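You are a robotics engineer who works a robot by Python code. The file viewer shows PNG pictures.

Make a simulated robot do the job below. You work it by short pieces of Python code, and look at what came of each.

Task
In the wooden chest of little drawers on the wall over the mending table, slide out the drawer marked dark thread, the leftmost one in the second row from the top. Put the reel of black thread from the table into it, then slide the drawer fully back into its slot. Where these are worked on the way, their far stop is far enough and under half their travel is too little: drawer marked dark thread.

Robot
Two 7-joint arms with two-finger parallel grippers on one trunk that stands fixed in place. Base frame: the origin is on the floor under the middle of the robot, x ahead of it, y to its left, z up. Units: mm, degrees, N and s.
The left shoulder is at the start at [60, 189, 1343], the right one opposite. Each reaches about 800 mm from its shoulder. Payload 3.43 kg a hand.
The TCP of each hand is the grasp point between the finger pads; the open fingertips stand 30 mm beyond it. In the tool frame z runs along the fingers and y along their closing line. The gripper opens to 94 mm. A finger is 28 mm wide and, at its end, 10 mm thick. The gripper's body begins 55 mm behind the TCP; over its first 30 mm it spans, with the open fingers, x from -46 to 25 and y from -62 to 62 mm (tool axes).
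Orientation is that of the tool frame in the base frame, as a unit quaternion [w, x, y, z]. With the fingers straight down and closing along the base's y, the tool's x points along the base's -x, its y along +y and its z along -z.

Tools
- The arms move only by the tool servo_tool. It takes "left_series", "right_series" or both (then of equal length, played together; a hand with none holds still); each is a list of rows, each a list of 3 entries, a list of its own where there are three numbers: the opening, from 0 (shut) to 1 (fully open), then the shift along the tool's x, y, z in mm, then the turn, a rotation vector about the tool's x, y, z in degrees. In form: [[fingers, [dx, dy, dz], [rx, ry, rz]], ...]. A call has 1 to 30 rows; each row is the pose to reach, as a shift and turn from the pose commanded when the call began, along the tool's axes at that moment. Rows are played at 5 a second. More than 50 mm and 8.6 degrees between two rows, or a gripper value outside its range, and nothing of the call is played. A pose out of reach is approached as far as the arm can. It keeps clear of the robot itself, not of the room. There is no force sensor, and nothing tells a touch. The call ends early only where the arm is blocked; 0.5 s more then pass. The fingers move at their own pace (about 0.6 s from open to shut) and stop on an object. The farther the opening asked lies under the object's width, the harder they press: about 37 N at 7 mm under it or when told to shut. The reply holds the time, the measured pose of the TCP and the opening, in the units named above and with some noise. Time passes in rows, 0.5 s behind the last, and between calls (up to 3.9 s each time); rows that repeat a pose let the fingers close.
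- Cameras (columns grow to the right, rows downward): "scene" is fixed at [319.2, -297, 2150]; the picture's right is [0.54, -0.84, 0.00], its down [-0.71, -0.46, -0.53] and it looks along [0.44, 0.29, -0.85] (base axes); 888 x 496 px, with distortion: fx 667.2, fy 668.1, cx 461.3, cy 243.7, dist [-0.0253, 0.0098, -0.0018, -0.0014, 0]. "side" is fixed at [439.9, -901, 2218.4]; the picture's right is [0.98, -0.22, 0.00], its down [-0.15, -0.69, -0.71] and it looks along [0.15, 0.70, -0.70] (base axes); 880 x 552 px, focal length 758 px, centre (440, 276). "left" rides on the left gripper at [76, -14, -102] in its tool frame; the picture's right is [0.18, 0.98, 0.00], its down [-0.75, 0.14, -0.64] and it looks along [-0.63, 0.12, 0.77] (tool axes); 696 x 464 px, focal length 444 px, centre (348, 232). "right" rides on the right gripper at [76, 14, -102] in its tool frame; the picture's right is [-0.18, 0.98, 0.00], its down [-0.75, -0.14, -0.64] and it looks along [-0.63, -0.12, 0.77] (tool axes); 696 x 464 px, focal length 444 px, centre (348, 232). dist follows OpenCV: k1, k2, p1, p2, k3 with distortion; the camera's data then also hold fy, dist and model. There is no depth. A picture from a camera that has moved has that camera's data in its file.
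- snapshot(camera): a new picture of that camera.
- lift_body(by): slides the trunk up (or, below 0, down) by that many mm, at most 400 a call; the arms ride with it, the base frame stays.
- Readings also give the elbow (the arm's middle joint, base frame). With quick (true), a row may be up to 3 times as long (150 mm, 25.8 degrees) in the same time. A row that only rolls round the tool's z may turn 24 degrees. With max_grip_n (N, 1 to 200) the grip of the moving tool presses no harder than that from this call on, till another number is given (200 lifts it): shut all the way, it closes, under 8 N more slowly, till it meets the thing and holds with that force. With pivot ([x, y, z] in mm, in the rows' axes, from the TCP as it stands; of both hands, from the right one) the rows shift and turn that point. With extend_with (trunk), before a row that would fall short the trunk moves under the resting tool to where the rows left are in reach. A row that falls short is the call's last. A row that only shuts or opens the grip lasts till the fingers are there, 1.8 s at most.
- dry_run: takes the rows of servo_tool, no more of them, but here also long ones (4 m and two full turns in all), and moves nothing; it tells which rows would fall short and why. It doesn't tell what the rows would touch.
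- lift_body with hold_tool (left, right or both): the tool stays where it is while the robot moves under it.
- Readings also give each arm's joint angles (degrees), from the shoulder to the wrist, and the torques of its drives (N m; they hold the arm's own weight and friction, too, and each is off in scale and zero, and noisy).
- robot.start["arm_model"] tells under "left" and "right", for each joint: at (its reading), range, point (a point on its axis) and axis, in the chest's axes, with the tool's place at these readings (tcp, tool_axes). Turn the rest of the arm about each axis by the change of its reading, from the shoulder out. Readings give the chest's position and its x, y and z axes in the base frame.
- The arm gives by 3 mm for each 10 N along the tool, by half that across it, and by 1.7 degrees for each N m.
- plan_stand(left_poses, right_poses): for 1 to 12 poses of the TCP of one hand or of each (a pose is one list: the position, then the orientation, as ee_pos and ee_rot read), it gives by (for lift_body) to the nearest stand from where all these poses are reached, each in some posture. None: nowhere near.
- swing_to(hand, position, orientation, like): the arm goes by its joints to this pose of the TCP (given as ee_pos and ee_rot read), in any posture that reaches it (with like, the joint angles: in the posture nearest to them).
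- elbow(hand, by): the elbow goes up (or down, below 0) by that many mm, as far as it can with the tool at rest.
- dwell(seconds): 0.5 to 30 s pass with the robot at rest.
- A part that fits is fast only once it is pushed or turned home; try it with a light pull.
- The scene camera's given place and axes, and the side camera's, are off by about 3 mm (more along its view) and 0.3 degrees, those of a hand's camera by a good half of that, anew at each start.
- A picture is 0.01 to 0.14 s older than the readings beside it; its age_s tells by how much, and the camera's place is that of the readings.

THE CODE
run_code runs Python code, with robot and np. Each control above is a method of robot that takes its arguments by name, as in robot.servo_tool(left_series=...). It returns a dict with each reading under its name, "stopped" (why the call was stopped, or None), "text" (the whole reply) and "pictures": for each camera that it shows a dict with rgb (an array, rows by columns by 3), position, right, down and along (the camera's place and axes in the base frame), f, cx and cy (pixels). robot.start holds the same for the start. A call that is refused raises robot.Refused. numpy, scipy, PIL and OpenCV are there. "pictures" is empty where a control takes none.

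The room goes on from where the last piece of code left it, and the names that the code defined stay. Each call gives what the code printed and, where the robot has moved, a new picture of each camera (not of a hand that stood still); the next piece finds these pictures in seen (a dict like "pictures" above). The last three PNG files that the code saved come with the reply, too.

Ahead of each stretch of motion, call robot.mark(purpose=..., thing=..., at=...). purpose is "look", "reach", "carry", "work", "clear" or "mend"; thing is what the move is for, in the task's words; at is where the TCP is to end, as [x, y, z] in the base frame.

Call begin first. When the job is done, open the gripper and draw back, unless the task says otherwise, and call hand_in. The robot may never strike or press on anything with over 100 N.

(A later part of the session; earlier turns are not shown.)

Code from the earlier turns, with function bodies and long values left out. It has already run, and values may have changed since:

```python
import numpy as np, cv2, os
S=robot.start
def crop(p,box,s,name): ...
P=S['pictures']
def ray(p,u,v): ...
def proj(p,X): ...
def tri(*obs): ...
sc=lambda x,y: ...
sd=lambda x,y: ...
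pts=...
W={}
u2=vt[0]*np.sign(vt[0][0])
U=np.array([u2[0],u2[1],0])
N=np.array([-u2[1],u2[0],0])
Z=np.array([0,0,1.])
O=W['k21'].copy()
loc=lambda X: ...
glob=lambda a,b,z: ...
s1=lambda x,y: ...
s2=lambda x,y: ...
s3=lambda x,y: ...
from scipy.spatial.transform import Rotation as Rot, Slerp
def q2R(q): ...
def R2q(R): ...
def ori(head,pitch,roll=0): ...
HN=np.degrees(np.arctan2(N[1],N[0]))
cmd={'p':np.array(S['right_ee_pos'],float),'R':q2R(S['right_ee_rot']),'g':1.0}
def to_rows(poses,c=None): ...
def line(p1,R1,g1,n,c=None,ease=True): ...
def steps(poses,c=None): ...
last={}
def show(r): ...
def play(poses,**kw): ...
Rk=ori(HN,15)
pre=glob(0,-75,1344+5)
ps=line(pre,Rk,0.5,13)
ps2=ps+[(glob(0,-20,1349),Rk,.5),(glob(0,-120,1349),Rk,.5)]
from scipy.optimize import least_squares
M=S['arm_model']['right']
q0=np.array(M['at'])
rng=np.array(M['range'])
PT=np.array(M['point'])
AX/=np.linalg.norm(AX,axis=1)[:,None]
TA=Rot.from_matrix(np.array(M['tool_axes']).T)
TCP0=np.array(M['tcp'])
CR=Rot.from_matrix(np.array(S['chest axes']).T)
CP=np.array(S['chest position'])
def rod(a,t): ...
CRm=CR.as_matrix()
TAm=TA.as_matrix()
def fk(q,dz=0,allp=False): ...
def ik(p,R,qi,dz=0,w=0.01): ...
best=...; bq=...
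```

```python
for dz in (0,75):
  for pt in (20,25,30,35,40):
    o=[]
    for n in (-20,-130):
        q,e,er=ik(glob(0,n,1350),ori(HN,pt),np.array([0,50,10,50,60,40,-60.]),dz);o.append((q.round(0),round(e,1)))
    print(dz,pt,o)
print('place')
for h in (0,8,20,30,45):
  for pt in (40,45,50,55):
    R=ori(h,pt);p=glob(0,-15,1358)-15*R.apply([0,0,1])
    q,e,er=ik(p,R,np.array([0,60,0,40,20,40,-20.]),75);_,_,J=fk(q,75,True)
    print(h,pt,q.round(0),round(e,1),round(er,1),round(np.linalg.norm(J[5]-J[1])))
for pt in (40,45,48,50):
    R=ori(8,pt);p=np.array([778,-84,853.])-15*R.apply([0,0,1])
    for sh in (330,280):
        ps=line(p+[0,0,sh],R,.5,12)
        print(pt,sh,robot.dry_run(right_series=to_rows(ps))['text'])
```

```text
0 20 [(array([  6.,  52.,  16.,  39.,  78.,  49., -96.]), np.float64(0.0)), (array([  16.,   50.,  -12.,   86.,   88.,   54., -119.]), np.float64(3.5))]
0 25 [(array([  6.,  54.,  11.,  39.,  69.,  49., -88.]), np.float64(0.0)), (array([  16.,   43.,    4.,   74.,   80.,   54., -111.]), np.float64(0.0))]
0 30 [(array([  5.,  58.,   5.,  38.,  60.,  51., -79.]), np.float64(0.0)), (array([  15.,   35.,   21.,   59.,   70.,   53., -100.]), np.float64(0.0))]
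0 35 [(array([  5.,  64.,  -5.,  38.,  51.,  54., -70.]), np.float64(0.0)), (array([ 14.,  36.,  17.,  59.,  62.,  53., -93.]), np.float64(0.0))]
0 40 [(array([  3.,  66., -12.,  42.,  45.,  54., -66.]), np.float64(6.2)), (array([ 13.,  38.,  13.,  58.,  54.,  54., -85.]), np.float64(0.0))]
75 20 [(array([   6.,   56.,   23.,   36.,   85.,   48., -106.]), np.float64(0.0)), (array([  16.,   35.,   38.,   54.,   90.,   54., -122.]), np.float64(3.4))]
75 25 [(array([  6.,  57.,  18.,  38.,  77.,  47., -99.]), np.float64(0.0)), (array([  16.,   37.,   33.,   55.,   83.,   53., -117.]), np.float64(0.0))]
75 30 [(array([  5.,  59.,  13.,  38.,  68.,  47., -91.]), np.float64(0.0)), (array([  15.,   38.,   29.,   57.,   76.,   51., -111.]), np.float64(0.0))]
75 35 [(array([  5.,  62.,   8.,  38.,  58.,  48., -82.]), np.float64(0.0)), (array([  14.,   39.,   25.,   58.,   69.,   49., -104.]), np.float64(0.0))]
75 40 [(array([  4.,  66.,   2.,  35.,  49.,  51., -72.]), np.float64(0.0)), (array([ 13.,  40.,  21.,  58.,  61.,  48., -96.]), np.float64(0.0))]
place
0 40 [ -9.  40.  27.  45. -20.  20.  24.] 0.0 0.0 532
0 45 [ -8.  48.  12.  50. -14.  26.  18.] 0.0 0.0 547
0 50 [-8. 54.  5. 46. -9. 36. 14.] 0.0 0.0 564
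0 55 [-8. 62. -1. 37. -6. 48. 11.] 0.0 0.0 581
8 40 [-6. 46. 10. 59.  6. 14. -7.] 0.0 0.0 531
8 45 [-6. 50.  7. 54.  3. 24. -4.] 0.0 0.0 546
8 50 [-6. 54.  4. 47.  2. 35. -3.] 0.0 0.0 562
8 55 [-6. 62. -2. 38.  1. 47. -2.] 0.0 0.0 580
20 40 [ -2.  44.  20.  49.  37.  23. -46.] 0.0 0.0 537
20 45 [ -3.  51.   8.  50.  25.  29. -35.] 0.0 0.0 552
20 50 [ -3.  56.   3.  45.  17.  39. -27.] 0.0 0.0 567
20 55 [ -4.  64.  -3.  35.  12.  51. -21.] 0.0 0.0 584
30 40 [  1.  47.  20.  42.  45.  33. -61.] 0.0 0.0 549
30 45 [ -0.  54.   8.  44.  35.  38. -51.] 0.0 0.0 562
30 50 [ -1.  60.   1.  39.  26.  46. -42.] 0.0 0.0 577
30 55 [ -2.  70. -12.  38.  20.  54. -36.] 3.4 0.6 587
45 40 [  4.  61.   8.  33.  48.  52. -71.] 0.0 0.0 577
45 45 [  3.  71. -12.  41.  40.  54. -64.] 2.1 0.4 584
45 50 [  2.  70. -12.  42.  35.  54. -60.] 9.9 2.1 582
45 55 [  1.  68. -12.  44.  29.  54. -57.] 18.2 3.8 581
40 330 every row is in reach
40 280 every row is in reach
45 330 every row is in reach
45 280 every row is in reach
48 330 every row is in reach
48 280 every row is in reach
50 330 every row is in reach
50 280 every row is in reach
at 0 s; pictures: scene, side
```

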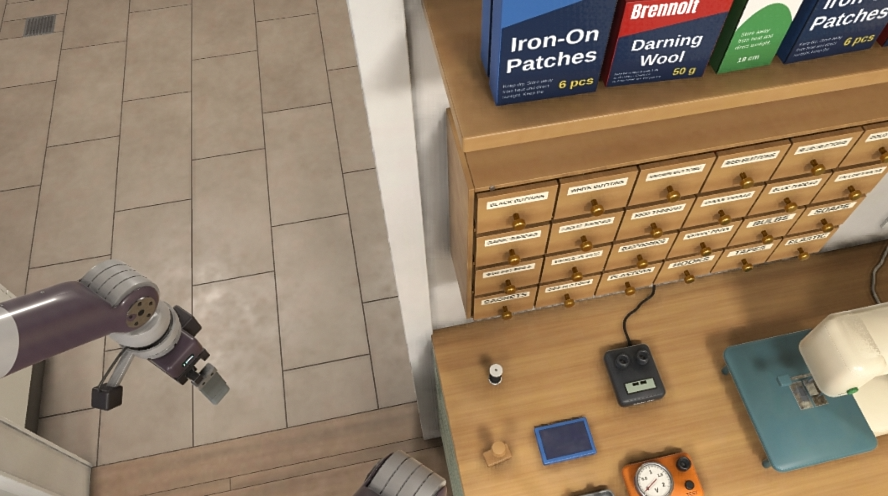

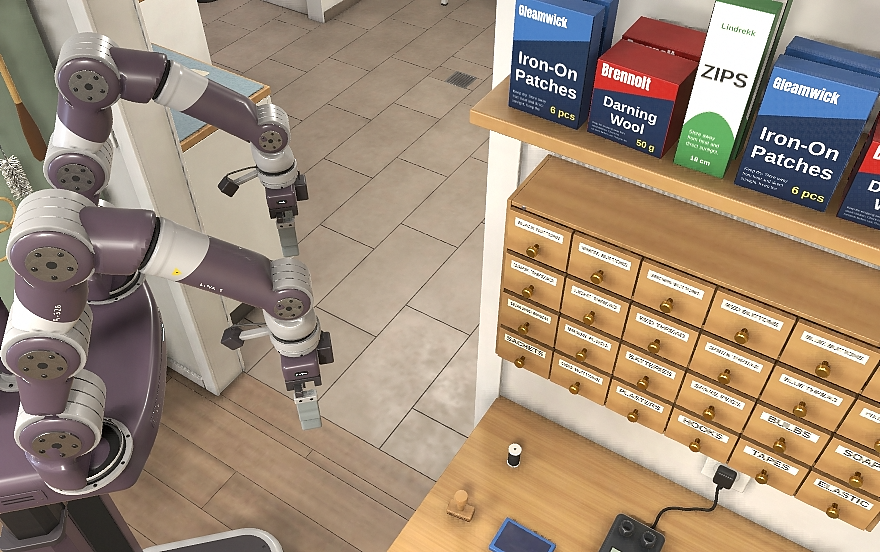

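```python
Rk=ori(HN,30)
pre=glob(0,-70,1352)
ps=line(pre,Rk,0.5,12);print(steps(ps))
ps2=ps+[(glob(0,n,1350),Rk,.5) for n in (-45,-20,-45,-70,-95,-120,-135)]
print(robot.dry_run(right_series=to_rows(ps2))['text'])
q=q0.copy()
for p,R,g in ps2:
    q,e,er=ik(p,R,q);print(q.round(0),round(e,1),round(er,1))
```

```text
(12, np.float64(33.2), np.float64(7.7))
every row is in reach
[  0.  14.  -3. 115.   2.  51.  -4.] 0.0 0.0
[  1.  15.  -4. 113.   4.  48.  -9.] 0.0 0.0
[  2.  17.  -4. 111.   8.  45. -16.] 0.0 0.0
[  3.  19.  -4. 108.  14.  42. -25.] 0.0 0.0
[  4.  22.  -4. 104.  22.  39. -36.] 0.0 0.0
[  5.  25.  -4. 100.  31.  38. -48.] 0.0 0.0
[  6.  29.  -3.  95.  41.  38. -61.] 0.0 0.0
[  7.  34.  -3.  89.  50.  39. -72.] 0.0 0.0
[  8.  39.  -4.  83.  58.  41. -81.] 0.0 0.0
[  9.  44.  -4.  76.  63.  44. -88.] 0.0 0.0
[  9.  49.  -5.  70.  66.  47. -91.] 0.0 0.0
[  9.  54.  -6.  64.  68.  50. -93.] 0.0 0.0
[  7.  58.  -8.  57.  65.  50. -88.] 0.0 0.0
[  5.  64. -10.  48.  61.  50. -81.] 0.0 0.0
[  7.  58.  -8.  57.  65.  50. -88.] 0.0 0.0
[  9.  54.  -6.  64.  68.  50. -93.] 0.0 0.0
[ 12.  50.  -4.  69.  70.  51. -98.] 0.0 0.0
[  14.   46.   -3.   73.   72.   52. -102.] 0.0 0.0
[  16.   45.   -2.   76.   72.   53. -104.] 0.0 0.0
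at 0 s; pictures: scene, side
```

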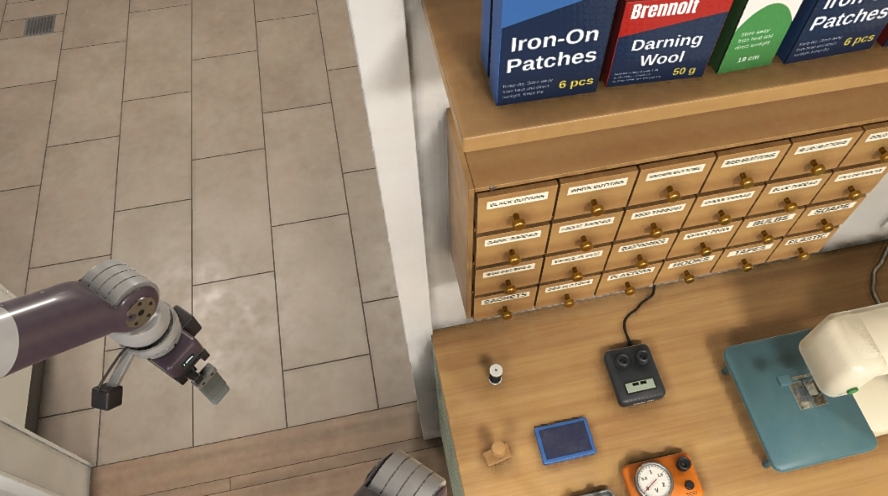

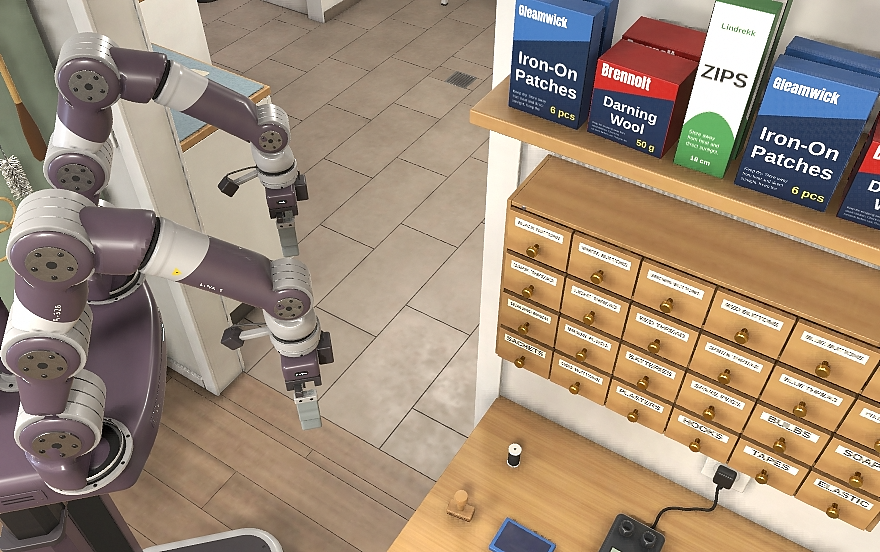

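```python
robot.mark(purpose="reach",thing="knob of the drawer marked dark thread",at=[float(v) for v in glob(0,-20,1350)])
r=play(ps)
print(r['text'])
```

```text
stopped None t 3.9 pos [ 709.9 -150.9 1353.2] loc [   0.2  -71.2 1353.2] err [-0.7 -1.   1.2] rot err [ 0.16 -0.07 -0.09] w 47.3
 joints [9.6, 51.4, -3.4, 63.2, 68.4, 50.0, -93.8] torq [0.06, -17.1, -9.66, -4.65, 0.91, 0.05, 0.04] chest [2.9, -0.2, 1341.7] elbow [319.9, -232.5, 1523.1]
time_s: 3.9
left_ee_pos: [396.5, 189.3, 1307.6]
left_ee_rot: [0.0, 0.0, 1.0, 0.0]
left_width: 94.0
left_joint angles: [0.0, 11.3, -0.4, 116.0, 0.0, 53.1, 0.0]
left_joint torques: [-0.02, -7.96, -7.16, -4.52, 0.04, 0.04, -0.03]
left_elbow: [154.9, 188.2, 1649.2]
right_ee_pos: [709.9, -150.9, 1353.2]
right_ee_rot: [0.462, -0.334, 0.798, 0.194]
right_width: 47.3
right_joint angles: [9.6, 51.4, -3.4, 63.2, 68.4, 50.0, -93.8]
right_joint torques: [0.06, -17.1, -9.66, -4.65, 0.91, 0.05, 0.04]
right_elbow: [319.9, -232.5, 1523.1]
right joints allow a turn about the tool's z of: [260.0, -80.0]
trunk travel left (down, up): [-915.0, 75.0]
chest position: [2.9, -0.2, 1341.7]
chest axes: [[1.0, 0.0, -0.002], [0.0, 1.0, 0.0002], [0.002, -0.0002, 1.0]]
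at 4 s; pictures: scene, right, side
```

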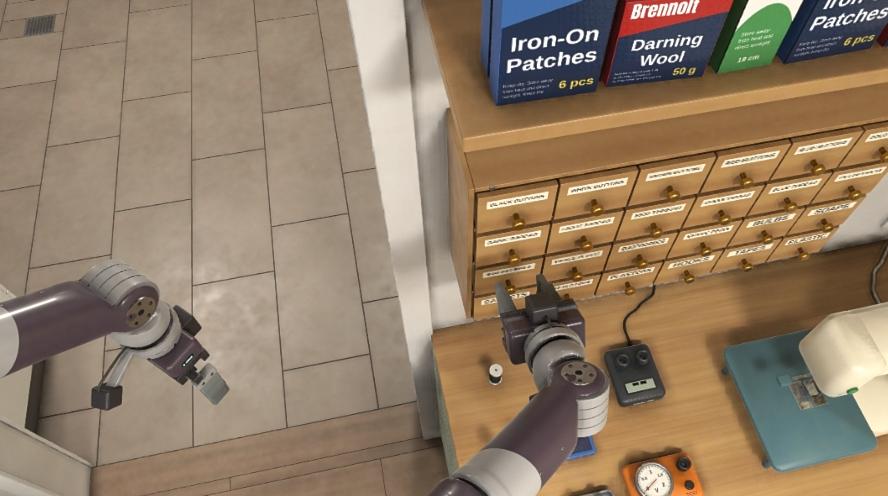

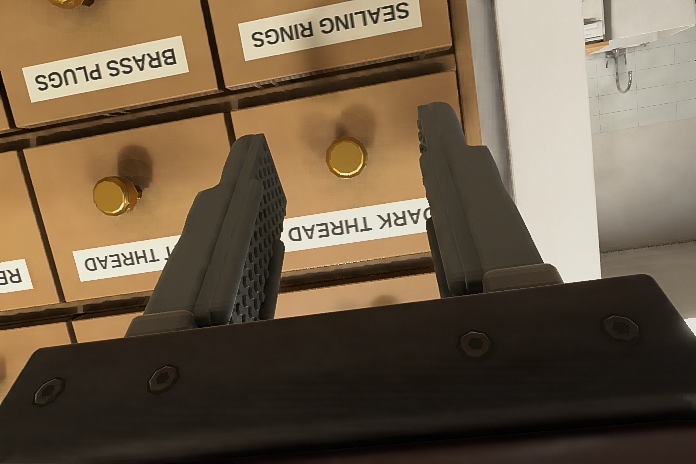

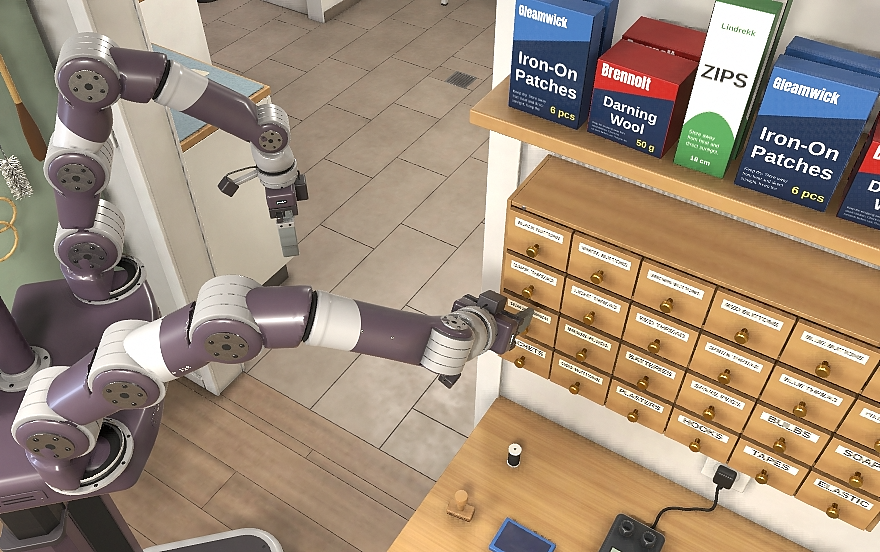

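```python
A=dict(seen);pr=A['right']
crop(pr,(200,40,480,300),4,'a.png')
crop(pr,(60,130,180,250),6,'b.png')
def onN(p,u,v,n):
    o,d=ray(p,u,v);t=(n-(o-O)@N)/(d@N);return o+t*d
def onZ(p,u,v,z):
    o,d=ray(p,u,v);return o+d*(z-o[2])/d[2]
print(loc(pr['position']))
print('k21',loc(onN(pr,346,158,-4)),'k22',loc(onN(pr,111,196.5,-4)))
print(proj(pr,W['k21']),proj(pr,W['k22']))
crop(A['scene'],(470,230,620,400),6,'c.png')
```

```text
[ -14.4 -197.6 1337.4]
k21 [   4.4   -4.  1338.1] k22 [ 114.6   -4.  1338. ]
[358.86 170.23] [133.7  201.84]
at 4 s; pictures: a.png, b.png, c.png
```

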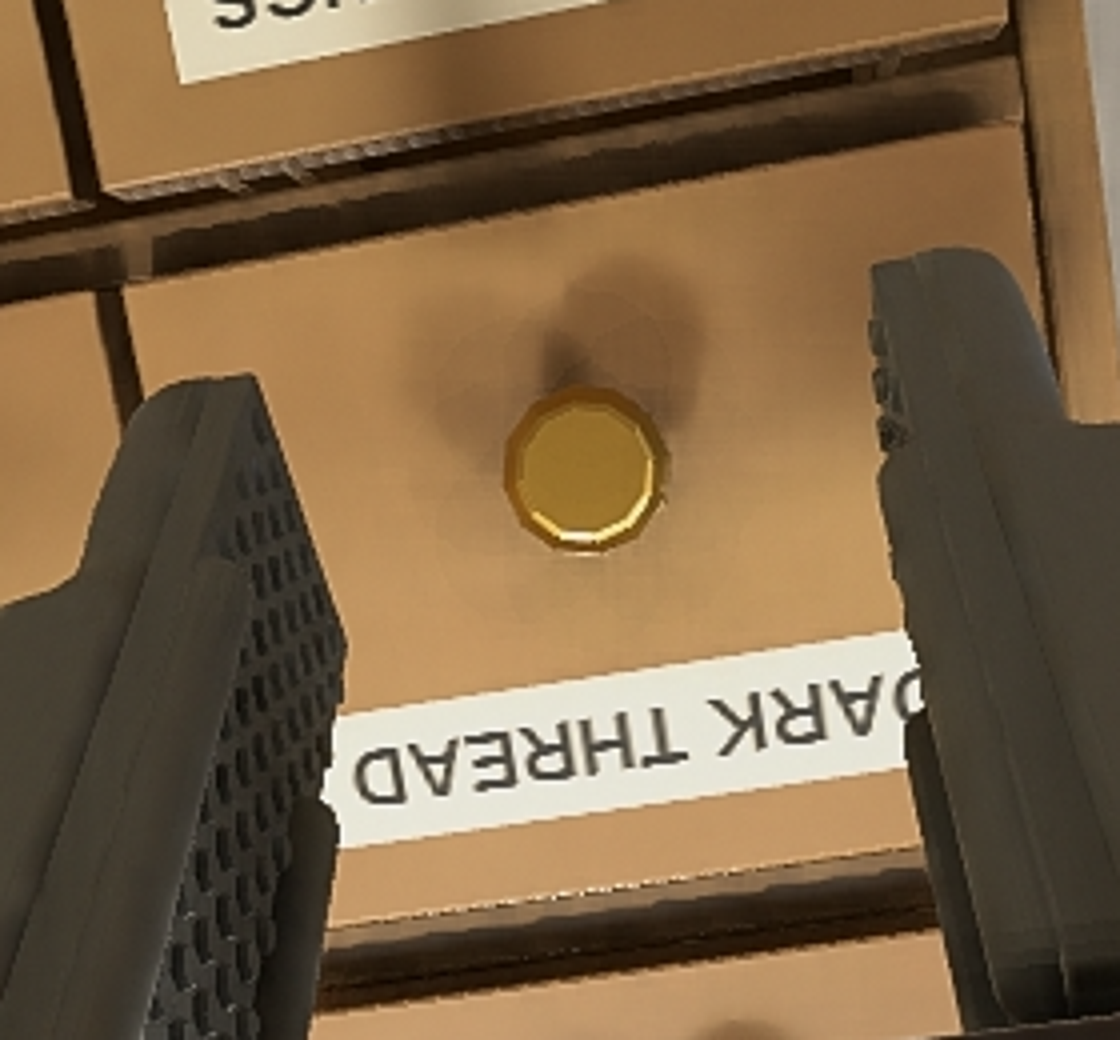

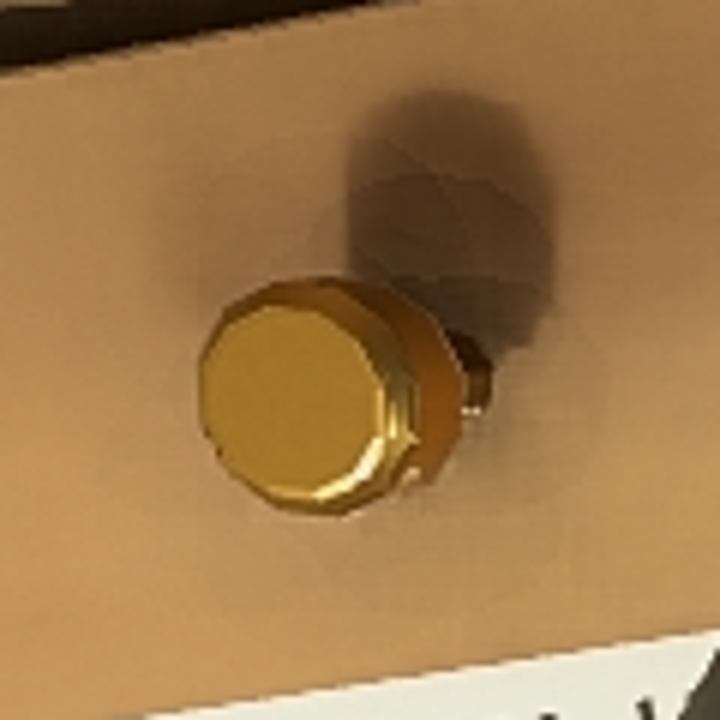

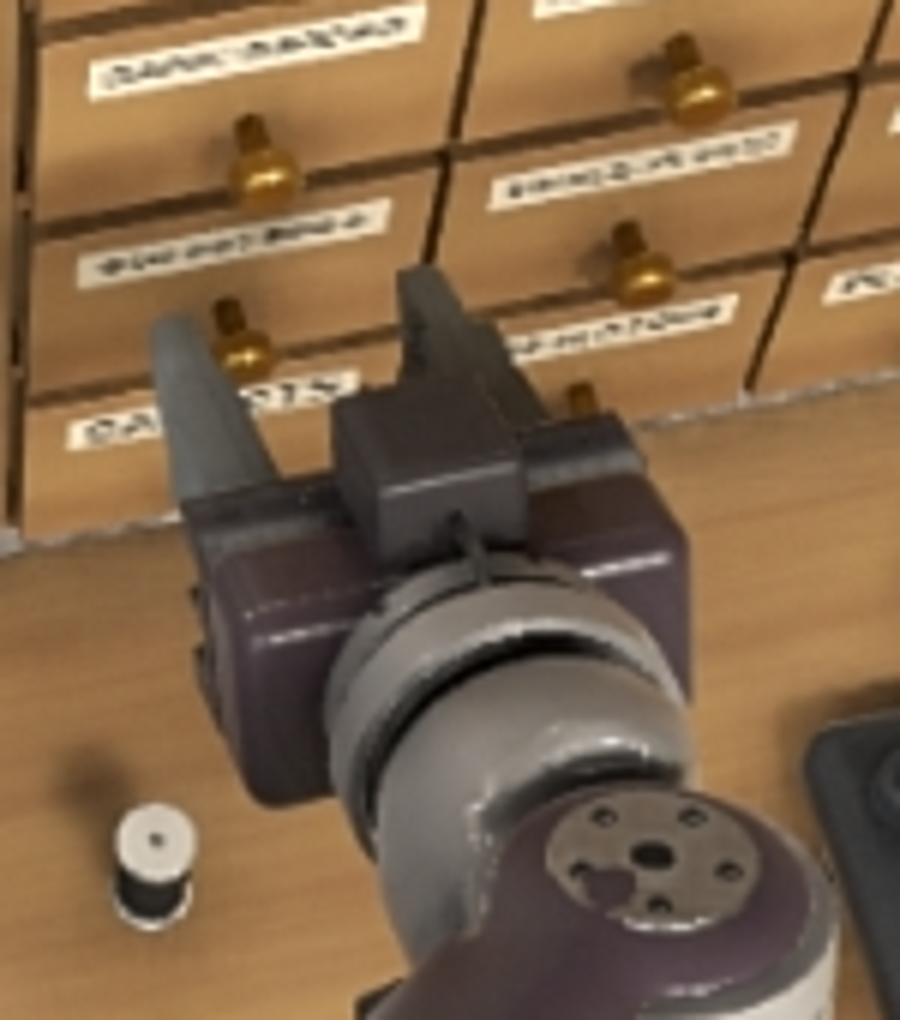

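```python
def label_quads(p,thr=None,minA=80):
    im=p['rgb'].astype(np.float32);s=6
    b=cv2.resize(im[...,2],None,fx=s,fy=s,interpolation=cv2.INTER_CUBIC)
    m=(b>thr).astype(np.uint8)
    cs,_=cv2.findContours(m,cv2.RETR_EXTERNAL,cv2.CHAIN_APPROX_NONE);out=[]
    for c in cs:
        h=cv2.convexHull(c);a=cv2.contourArea(h)/s/s
        if a<minA or a>9000: continue
        Mm=cv2.moments(h);out.append((np.array([Mm['m10']/Mm['m00'],Mm['m01']/Mm['m00']])/s-0.5+0.5/s,a,h[:,0]/s-0.5+0.5/s))
    return out
for nm,p,t in(('scene',P['scene'],135),('side',P['side'],150),('right',pr,115)):
    print(nm)
    for c,a,h in label_quads(p,t):
        if nm=='right' or (470<c[0]<690 and 180<c[1]<410): print('  ',c,round(a))
crop(pr,(0,0,240,130),5,'a.png')
crop(P['scene'],(475,220,615,290),9,'b.png')
crop(P['side'],(495,250,635,370),8,'c.png')
Rm=q2R(last['right_ee_rot']);pm=np.array(last['right_ee_pos'])
for x in(14,-14):
  for y in (23.6,-23.6): print(x,y,proj(pr,pm+Rm.apply([x,y,30])),proj(A['scene'],pm+Rm.apply([x,y,30])))
```

```text
scene
   [639.88 385.24] 251
   [495.68 369.99] 129
   [568.7  285.32] 235
   [630.54 273.23] 239
   [508.72 270.11] 287
   [677.8  264.22] 93
   [576.64 257.21] 293
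   [643.12 244.51] 289
   [512.41 238.03] 387
   [585.99 224.47] 367
   [657.82 211.19] 356
   [516.95 200.12] 495
   [597.13 185.89] 466
side
   [639.56 399.09] 354
   [580.44 371.57] 318
   [650.19 364.9 ] 410
   [524.76 345.63] 281
   [587.56 337.02] 370
   [662.01 326.84] 479
   [528.91 310.95] 324
   [595.46 298.76] 431
   [675.21 284.24] 563
   [533.55 272.63] 390
   [604.45 256.14] 501
   [538.66 230.05] 452
right
   [689.28 319.73] 242
   [298.22 307.4 ] 847
   [425.23 293.08] 399
   [ 14.47 276.1 ] 947
   [123.89 258.17] 3204
   [351.75 230.81] 7954
   [350.19 169.58] 152
   [105.88  68.91] 6068
   [483.37  79.29] 2814
   [326.2   25.87] 6718
14 23.6 [412.27 108.73] [506.41 299.8 ]
14 -23.6 [267.61 133.78] [539.24 293.2 ]
-14 23.6 [419.48 182.25] [504.89 282.73]
-14 -23.6 [290.29 202.1 ] [538.22 276.13]
at 4 s; pictures: a.png, b.png, c.png
```

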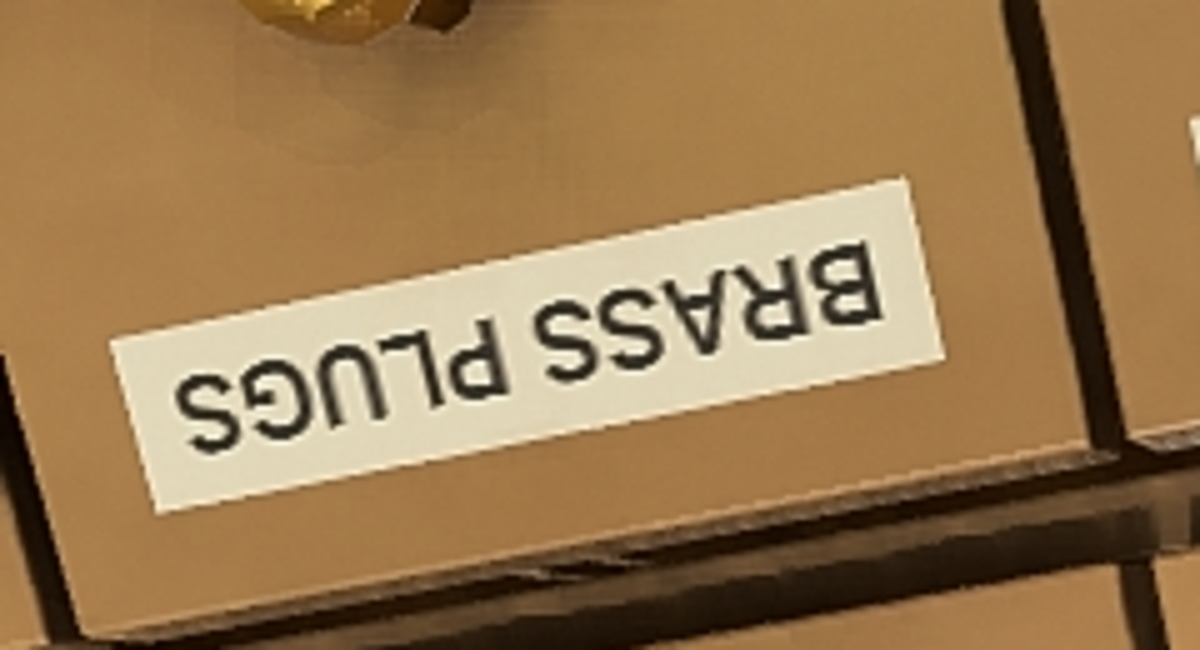

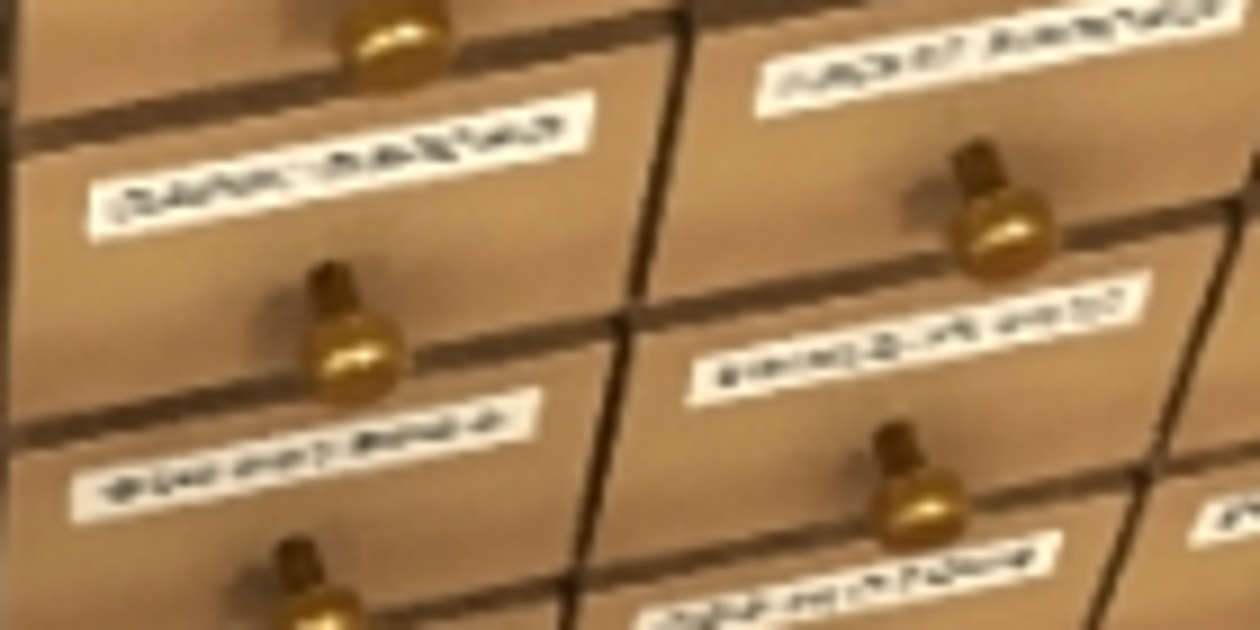

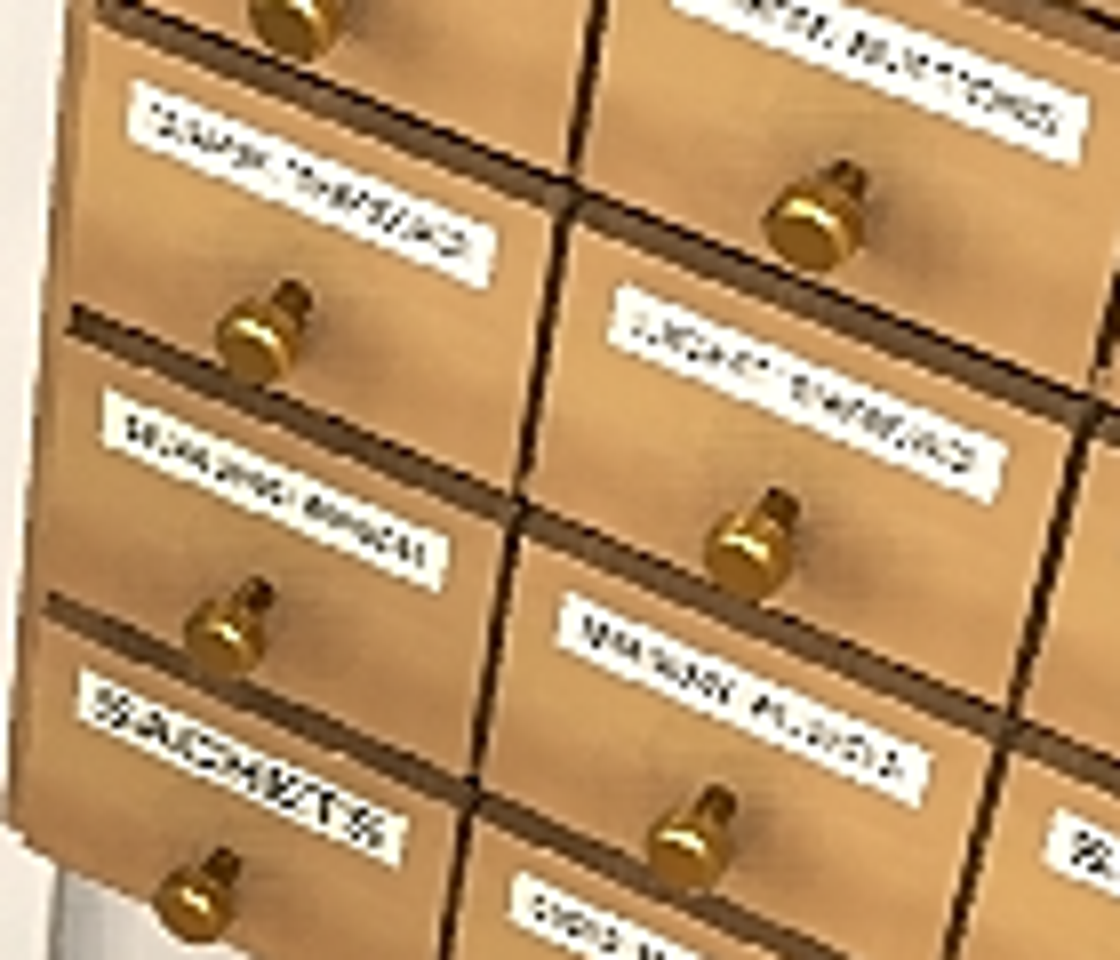

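```python
g=pr['rgb'][...,2].astype(np.float32)
init={(3,2,1,-1):(21.5,67.5),(3,2,1,1):(30.7,102.3),(3,2,-1,1):(188.5,71),(3,2,-1,-1):(180.7,34.7),
(2,2,1,-1):(73,251),(2,2,1,1):(80,281),(3,1,1,-1):(238,22.5),(3,1,1,1):(245,60.5),(3,1,-1,1):(422,26)}
hc={}
for k,v in init.items():
    c=cv2.cornerSubPix(g,np.array([[v]],np.float32),(3,3),(-1,-1),(3,40,0.01))[0,0];hc[k]=c;print(k,v,c)
scL={(1,1):(516.95,200.12),(1,2):(597.13,185.89),(2,1):(512.41,238.03),(2,2):(585.99,224.47),(2,3):(657.82,211.19),(3,1):(508.72,270.11),(3,2):(576.64,257.21),(3,3):(643.12,244.51),(4,2):(568.7,285.32),(4,3):(630.54,273.23)}
sdL={(1,1):(538.66,230.05),(1,2):(604.45,256.14),(1,3):(675.21,284.24),(2,1):(533.55,272.63),(2,2):(595.46,298.76),(2,3):(662.01,326.84),(3,1):(528.91,310.95),(3,2):(587.56,337.02),(3,3):(650.19,364.9),(4,1):(524.76,345.63),(4,2):(580.44,371.57),(4,3):(639.56,399.09)}
def adj(p,e):
    B=np.c_[p['right'],p['down'],p['along']];q=dict(p)
    q['position']=p['position']+B@e[:3];B2=B@Rot.from_rotvec(np.radians(e[3:])).as_matrix()
    q['right'],q['down'],q['along']=B2.T;return q
free={'reel':[('scene',(470+417/16-.5,350+322/16-.5)),('side',(490+400/16-.5,430+305/16-.5)),('r0',(400+443/8-.5,160+455/8-.5))],
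'tc':[('scene',(432,330)),('side',s3(476,143))],
'stamp':[('scene',(498.5,447.5)),('side',s3(324,543)),('r0',(388.5,155))]}
def resid(x,verb=False):
    cam={'scene':adj(P['scene'],x[0:6]),'side':adj(P['side'],x[6:12]),'r':adj(pr,x[12:18]),'r0':adj(P['right'],x[12:18])}
    u0,n0,z0,dh,pw,ph,lw,lh,lz,kn,kf=x[18:29]
    c,s=np.cos(np.radians(dh)),np.sin(np.radians(dh));U1=c*U+s*N;N1=-s*U+c*N;B=glob(u0,n0,z0)
    G=lambda r,cc,du,dn,dz:B+((cc-1)*pw+du)*U1+dn*N1+(dz-(r-2)*ph)*Z
    o=[]
    for nm,L in(('scene',scL),('side',sdL)):
        for (r,cc),v in L.items(): o+=list((proj(cam[nm],G(r,cc,0,0,lz))-v)/0.3)
    for k,(a,b) in pts.items():
        if k[0]=='k':
            X=G(int(k[1]),int(k[2]),0,-kn,0);o+=list((proj(cam['scene'],X)-sc(*a))/.5)+list((proj(cam['side'],X)-sd(*b))/.5)
    for (r,cc,a,b),v in hc.items(): o+=list((proj(cam['r'],G(r,cc,a*lw/2,0,lz+b*lh/2))-v)/.6)
    o+=list((proj(cam['r'],G(2,1,0,-kf,0))-(200+586/4-.5,40+468/4-.5))/.7)+list((proj(cam['r'],G(2,2,0,-kf,0))-(60+292/6-.5,130+402/6-.5))/.7)
    for i,(k,ob) in enumerate(free.items()):
        for nm,v in ob:o+=list((proj(cam[nm],x[29+3*i:32+3*i])-v)/.8)
    sg=np.r_[3,3,5,.3,.3,.3,3,3,5,.3,.3,.3,1.8,1.8,3,.2,.2,.2]
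    o+=list(x[:18]/sg)+[(kf-kn-4.5)/1.5]
    return np.array(o)
x0=np.r_[np.zeros(18),0,17,1344,0,106.7,90,80,16,28,17,21,W['reel top'],W['table corner'],W['stamp top']]
s=least_squares(resid,x0);xb=s.x;cov=np.linalg.inv(s.jac.T@s.jac);sd_=np.sqrt(np.diag(cov))
print(np.sqrt(np.mean(s.fun**2)),xb[:18].reshape(3,6));print(xb[18:29],sd_[18:29]);print(xb[29:].reshape(-1,3),sd_[29:32])
```

```text
(3, 2, 1, -1) (21.5, 67.5) [21.34 67.81]
(3, 2, 1, 1) (30.7, 102.3) [ 31.12 102.26]
(3, 2, -1, 1) (188.5, 71) [188.59  71.29]
(3, 2, -1, -1) (180.7, 34.7) [180.66  35.19]
(2, 2, 1, -1) (73, 251) [ 72.14 250.8 ]
(2, 2, 1, 1) (80, 281) [ 80.67 281.43]
(3, 1, 1, -1) (238, 22.5) [237.46  23.47]
(3, 1, 1, 1) (245, 60.5) [244.87  60.59]
(3, 1, -1, 1) (422, 26) [421.48  26.08]
0.471856669993457 [[ 1.92  1.58 -3.83 -0.05  0.06  0.09]
 [-0.3   1.92  0.62 -0.17  0.05  0.08]
 [ 1.12  0.34  3.02 -0.01  0.04  0.18]]
[   3.13   13.59 1338.71   -0.59  107.07   89.97   80.06   16.08   31.83
   14.82   20.69] [1.47 1.81 1.77 0.15 0.43 0.38 0.39 0.2  0.28 0.28 0.56]
[[ 777.9   -88.39  853.79]
 [ 796.71   85.55  802.59]
 [ 640.68 -176.78  867.99]] [2.25 2.38 4.94]
at 4 s; pictures: none, as the robot has not moved
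```

```python
B0=glob(xb[18],xb[19],0);HN=HN+xb[21];h=np.radians(HN)
N=np.array([np.cos(h),np.sin(h),0]);U=np.array([np.sin(h),-np.cos(h),0]);O=B0;ZK=xb[20]
E={'scene':xb[0:6],'side':xb[6:12],'right':xb[12:18]}
cams=lambda d:{k:adj(v,E[k]) for k,v in d.items() if k in E}
REEL=xb[29:32].copy()
print(HN,O,loc(cmd['p']),loc(REEL))
Rk=ori(HN,30);gp=glob(0,-38.5,ZK+5.5)
robot.mark(purpose="reach",thing="knob of the drawer marked dark thread",at=[float(v) for v in gp])
mid=glob(0,-66,ZK+6.5)
ps=[(0.55*cmd['p']+0.45*mid,Rk,.47),(mid,Rk,.44),(glob(0,-53,ZK+5.5),Rk,.41),(glob(0,-43,ZK+5.5),Rk,.38),(gp,Rk,.36),(gp,Rk,0)]
print(steps(ps))
r=play(ps,max_grip_n=25)
```

```text
44.95261712058987 [771.37 -92.43   0.  ] [  -2.3  -83.6 1352. ] [  1.8   7.5 853.8]
(6, np.float64(13.0), np.float64(0.6))
stopped None t 6.3 pos [ 744.8 -122.4 1343.9] loc [   2.4  -40.  1343.9] err [ 0.7 -2.8 -0.3] rot err [ 0.03  0.06 -0.14] w 17.2
 joints [5.9, 60.5, -6.5, 51.3, 63.4, 48.6, -84.2] torq [-1.3, -18.64, -9.59, -4.35, 0.85, 0.4, 0.02] chest [3.2, -1.0, 1342.4] elbow [345.9, -218.3, 1486.3]
at 6 s; pictures: scene, right, side
```

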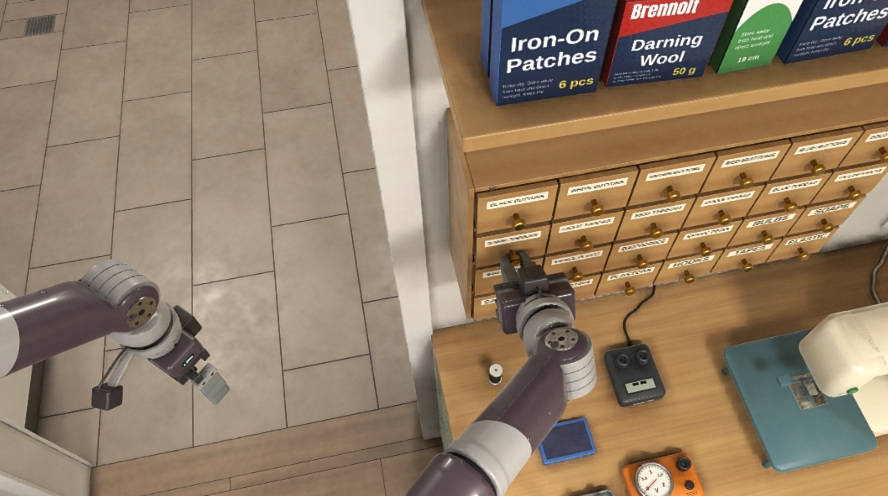

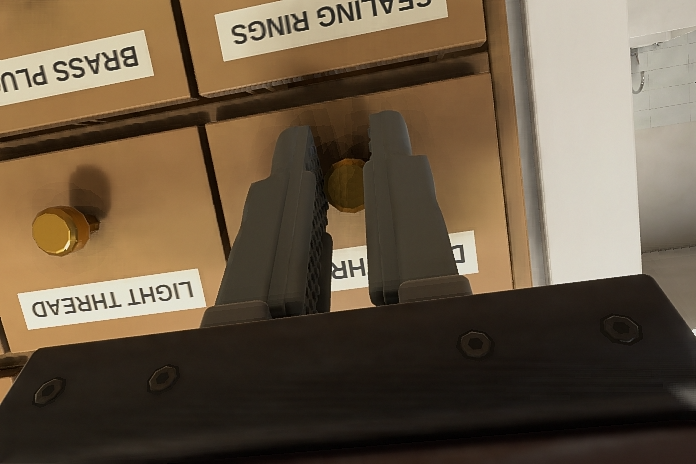

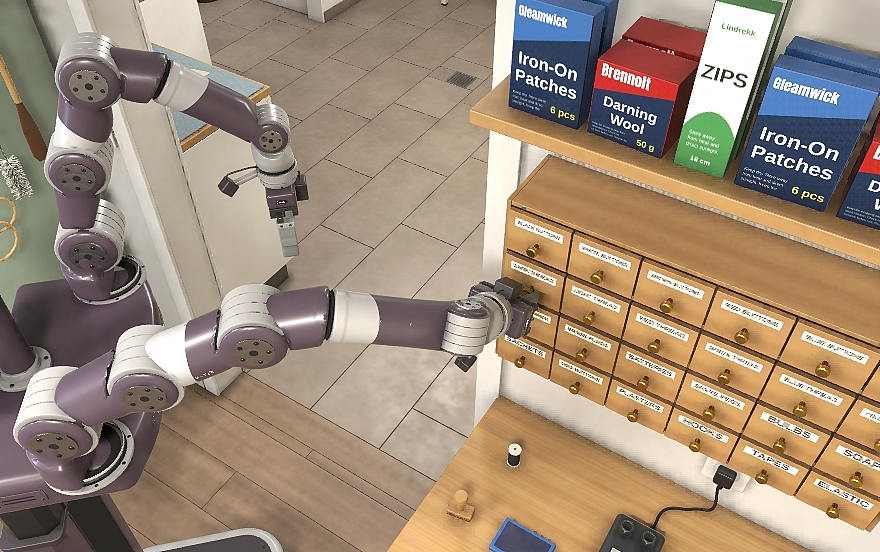

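```python
G0=dict(seen)
tp=glob(1.5,-38.5-75,ZK+5.5)
robot.mark(purpose="work",thing="drawer marked dark thread",at=[float(v) for v in tp])
ps=line(tp,Rk,0,9);print(steps(ps))
r=play(ps)
```

```text
(9, np.float64(10.4), np.float64(0.0))
stopped None t 9.2 pos [ 690.4 -174.  1344. ] loc [   0.5 -114.9 1344. ] err [-1.7 -0.3 -0.2] rot err [-0.16  0.15 -0.35] w 17.2
 joints [12.4, 46.3, 0.1, 69.6, 71.4, 50.0, -100.2] torq [-0.26, -19.97, -11.91, -6.08, 1.5, 0.66, 0.1] chest [3.5, -1.3, 1342.4] elbow [309.2, -243.6, 1536.9]
at 9 s; pictures: scene, right, side
```

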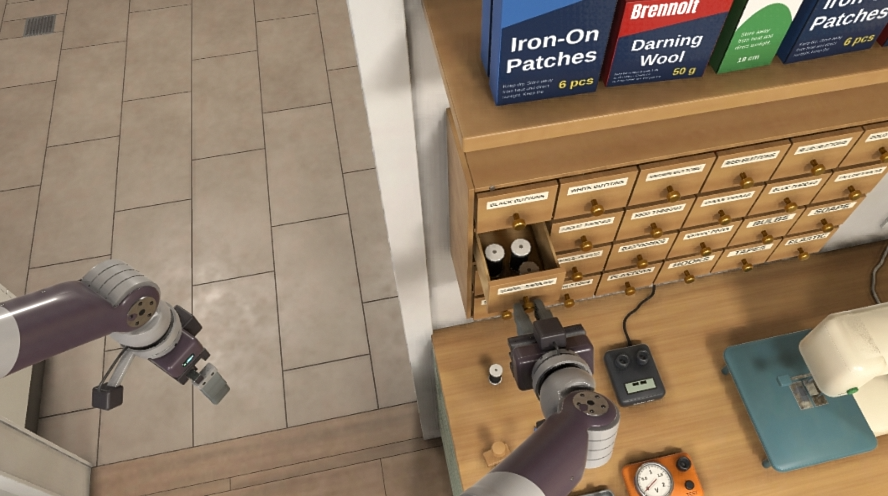

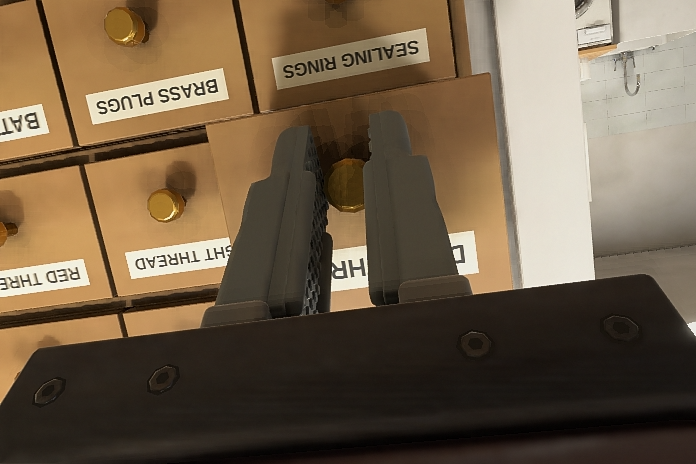

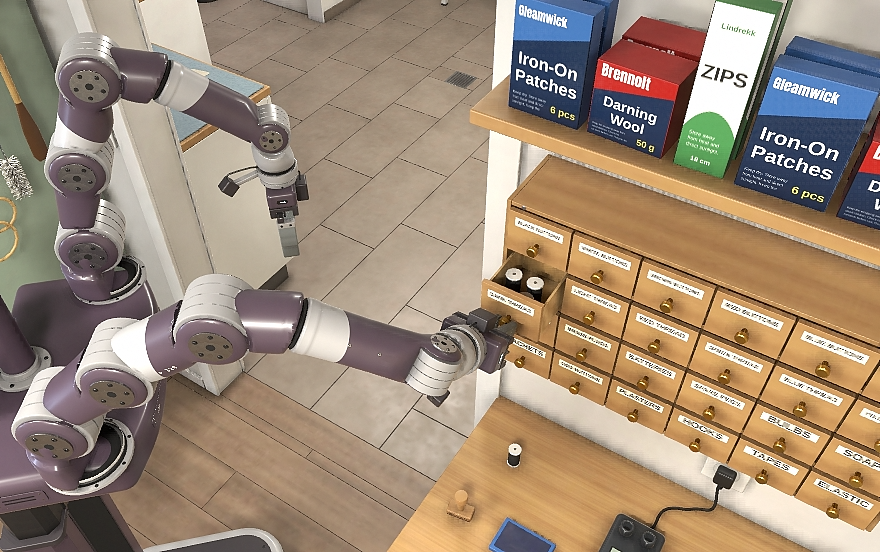

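```python
G1=dict(seen)
def avg(cam,n=6):
    ims=[robot.snapshot(camera=cam)['pictures'][cam] for i in range(n)]
    p=dict(ims[0]);p['rgb']=np.mean([i['rgb'].astype(float) for i in ims],0).round().astype(np.uint8);return p
G1['scene']=avg('scene',4);G1['side']=avg('side',4)
def cropg(p,box,s,name,gam=0.7):
    im=(255*(p['rgb']/255.)**gam).astype(np.uint8);crop(im,box,s,name)
cropg(G1['scene'],(465,210,575,320),10,'a.png')
cropg(G1['side'],(475,240,585,350),10,'b.png')
```

```text
at 9 s; pictures: a.png, b.png
```

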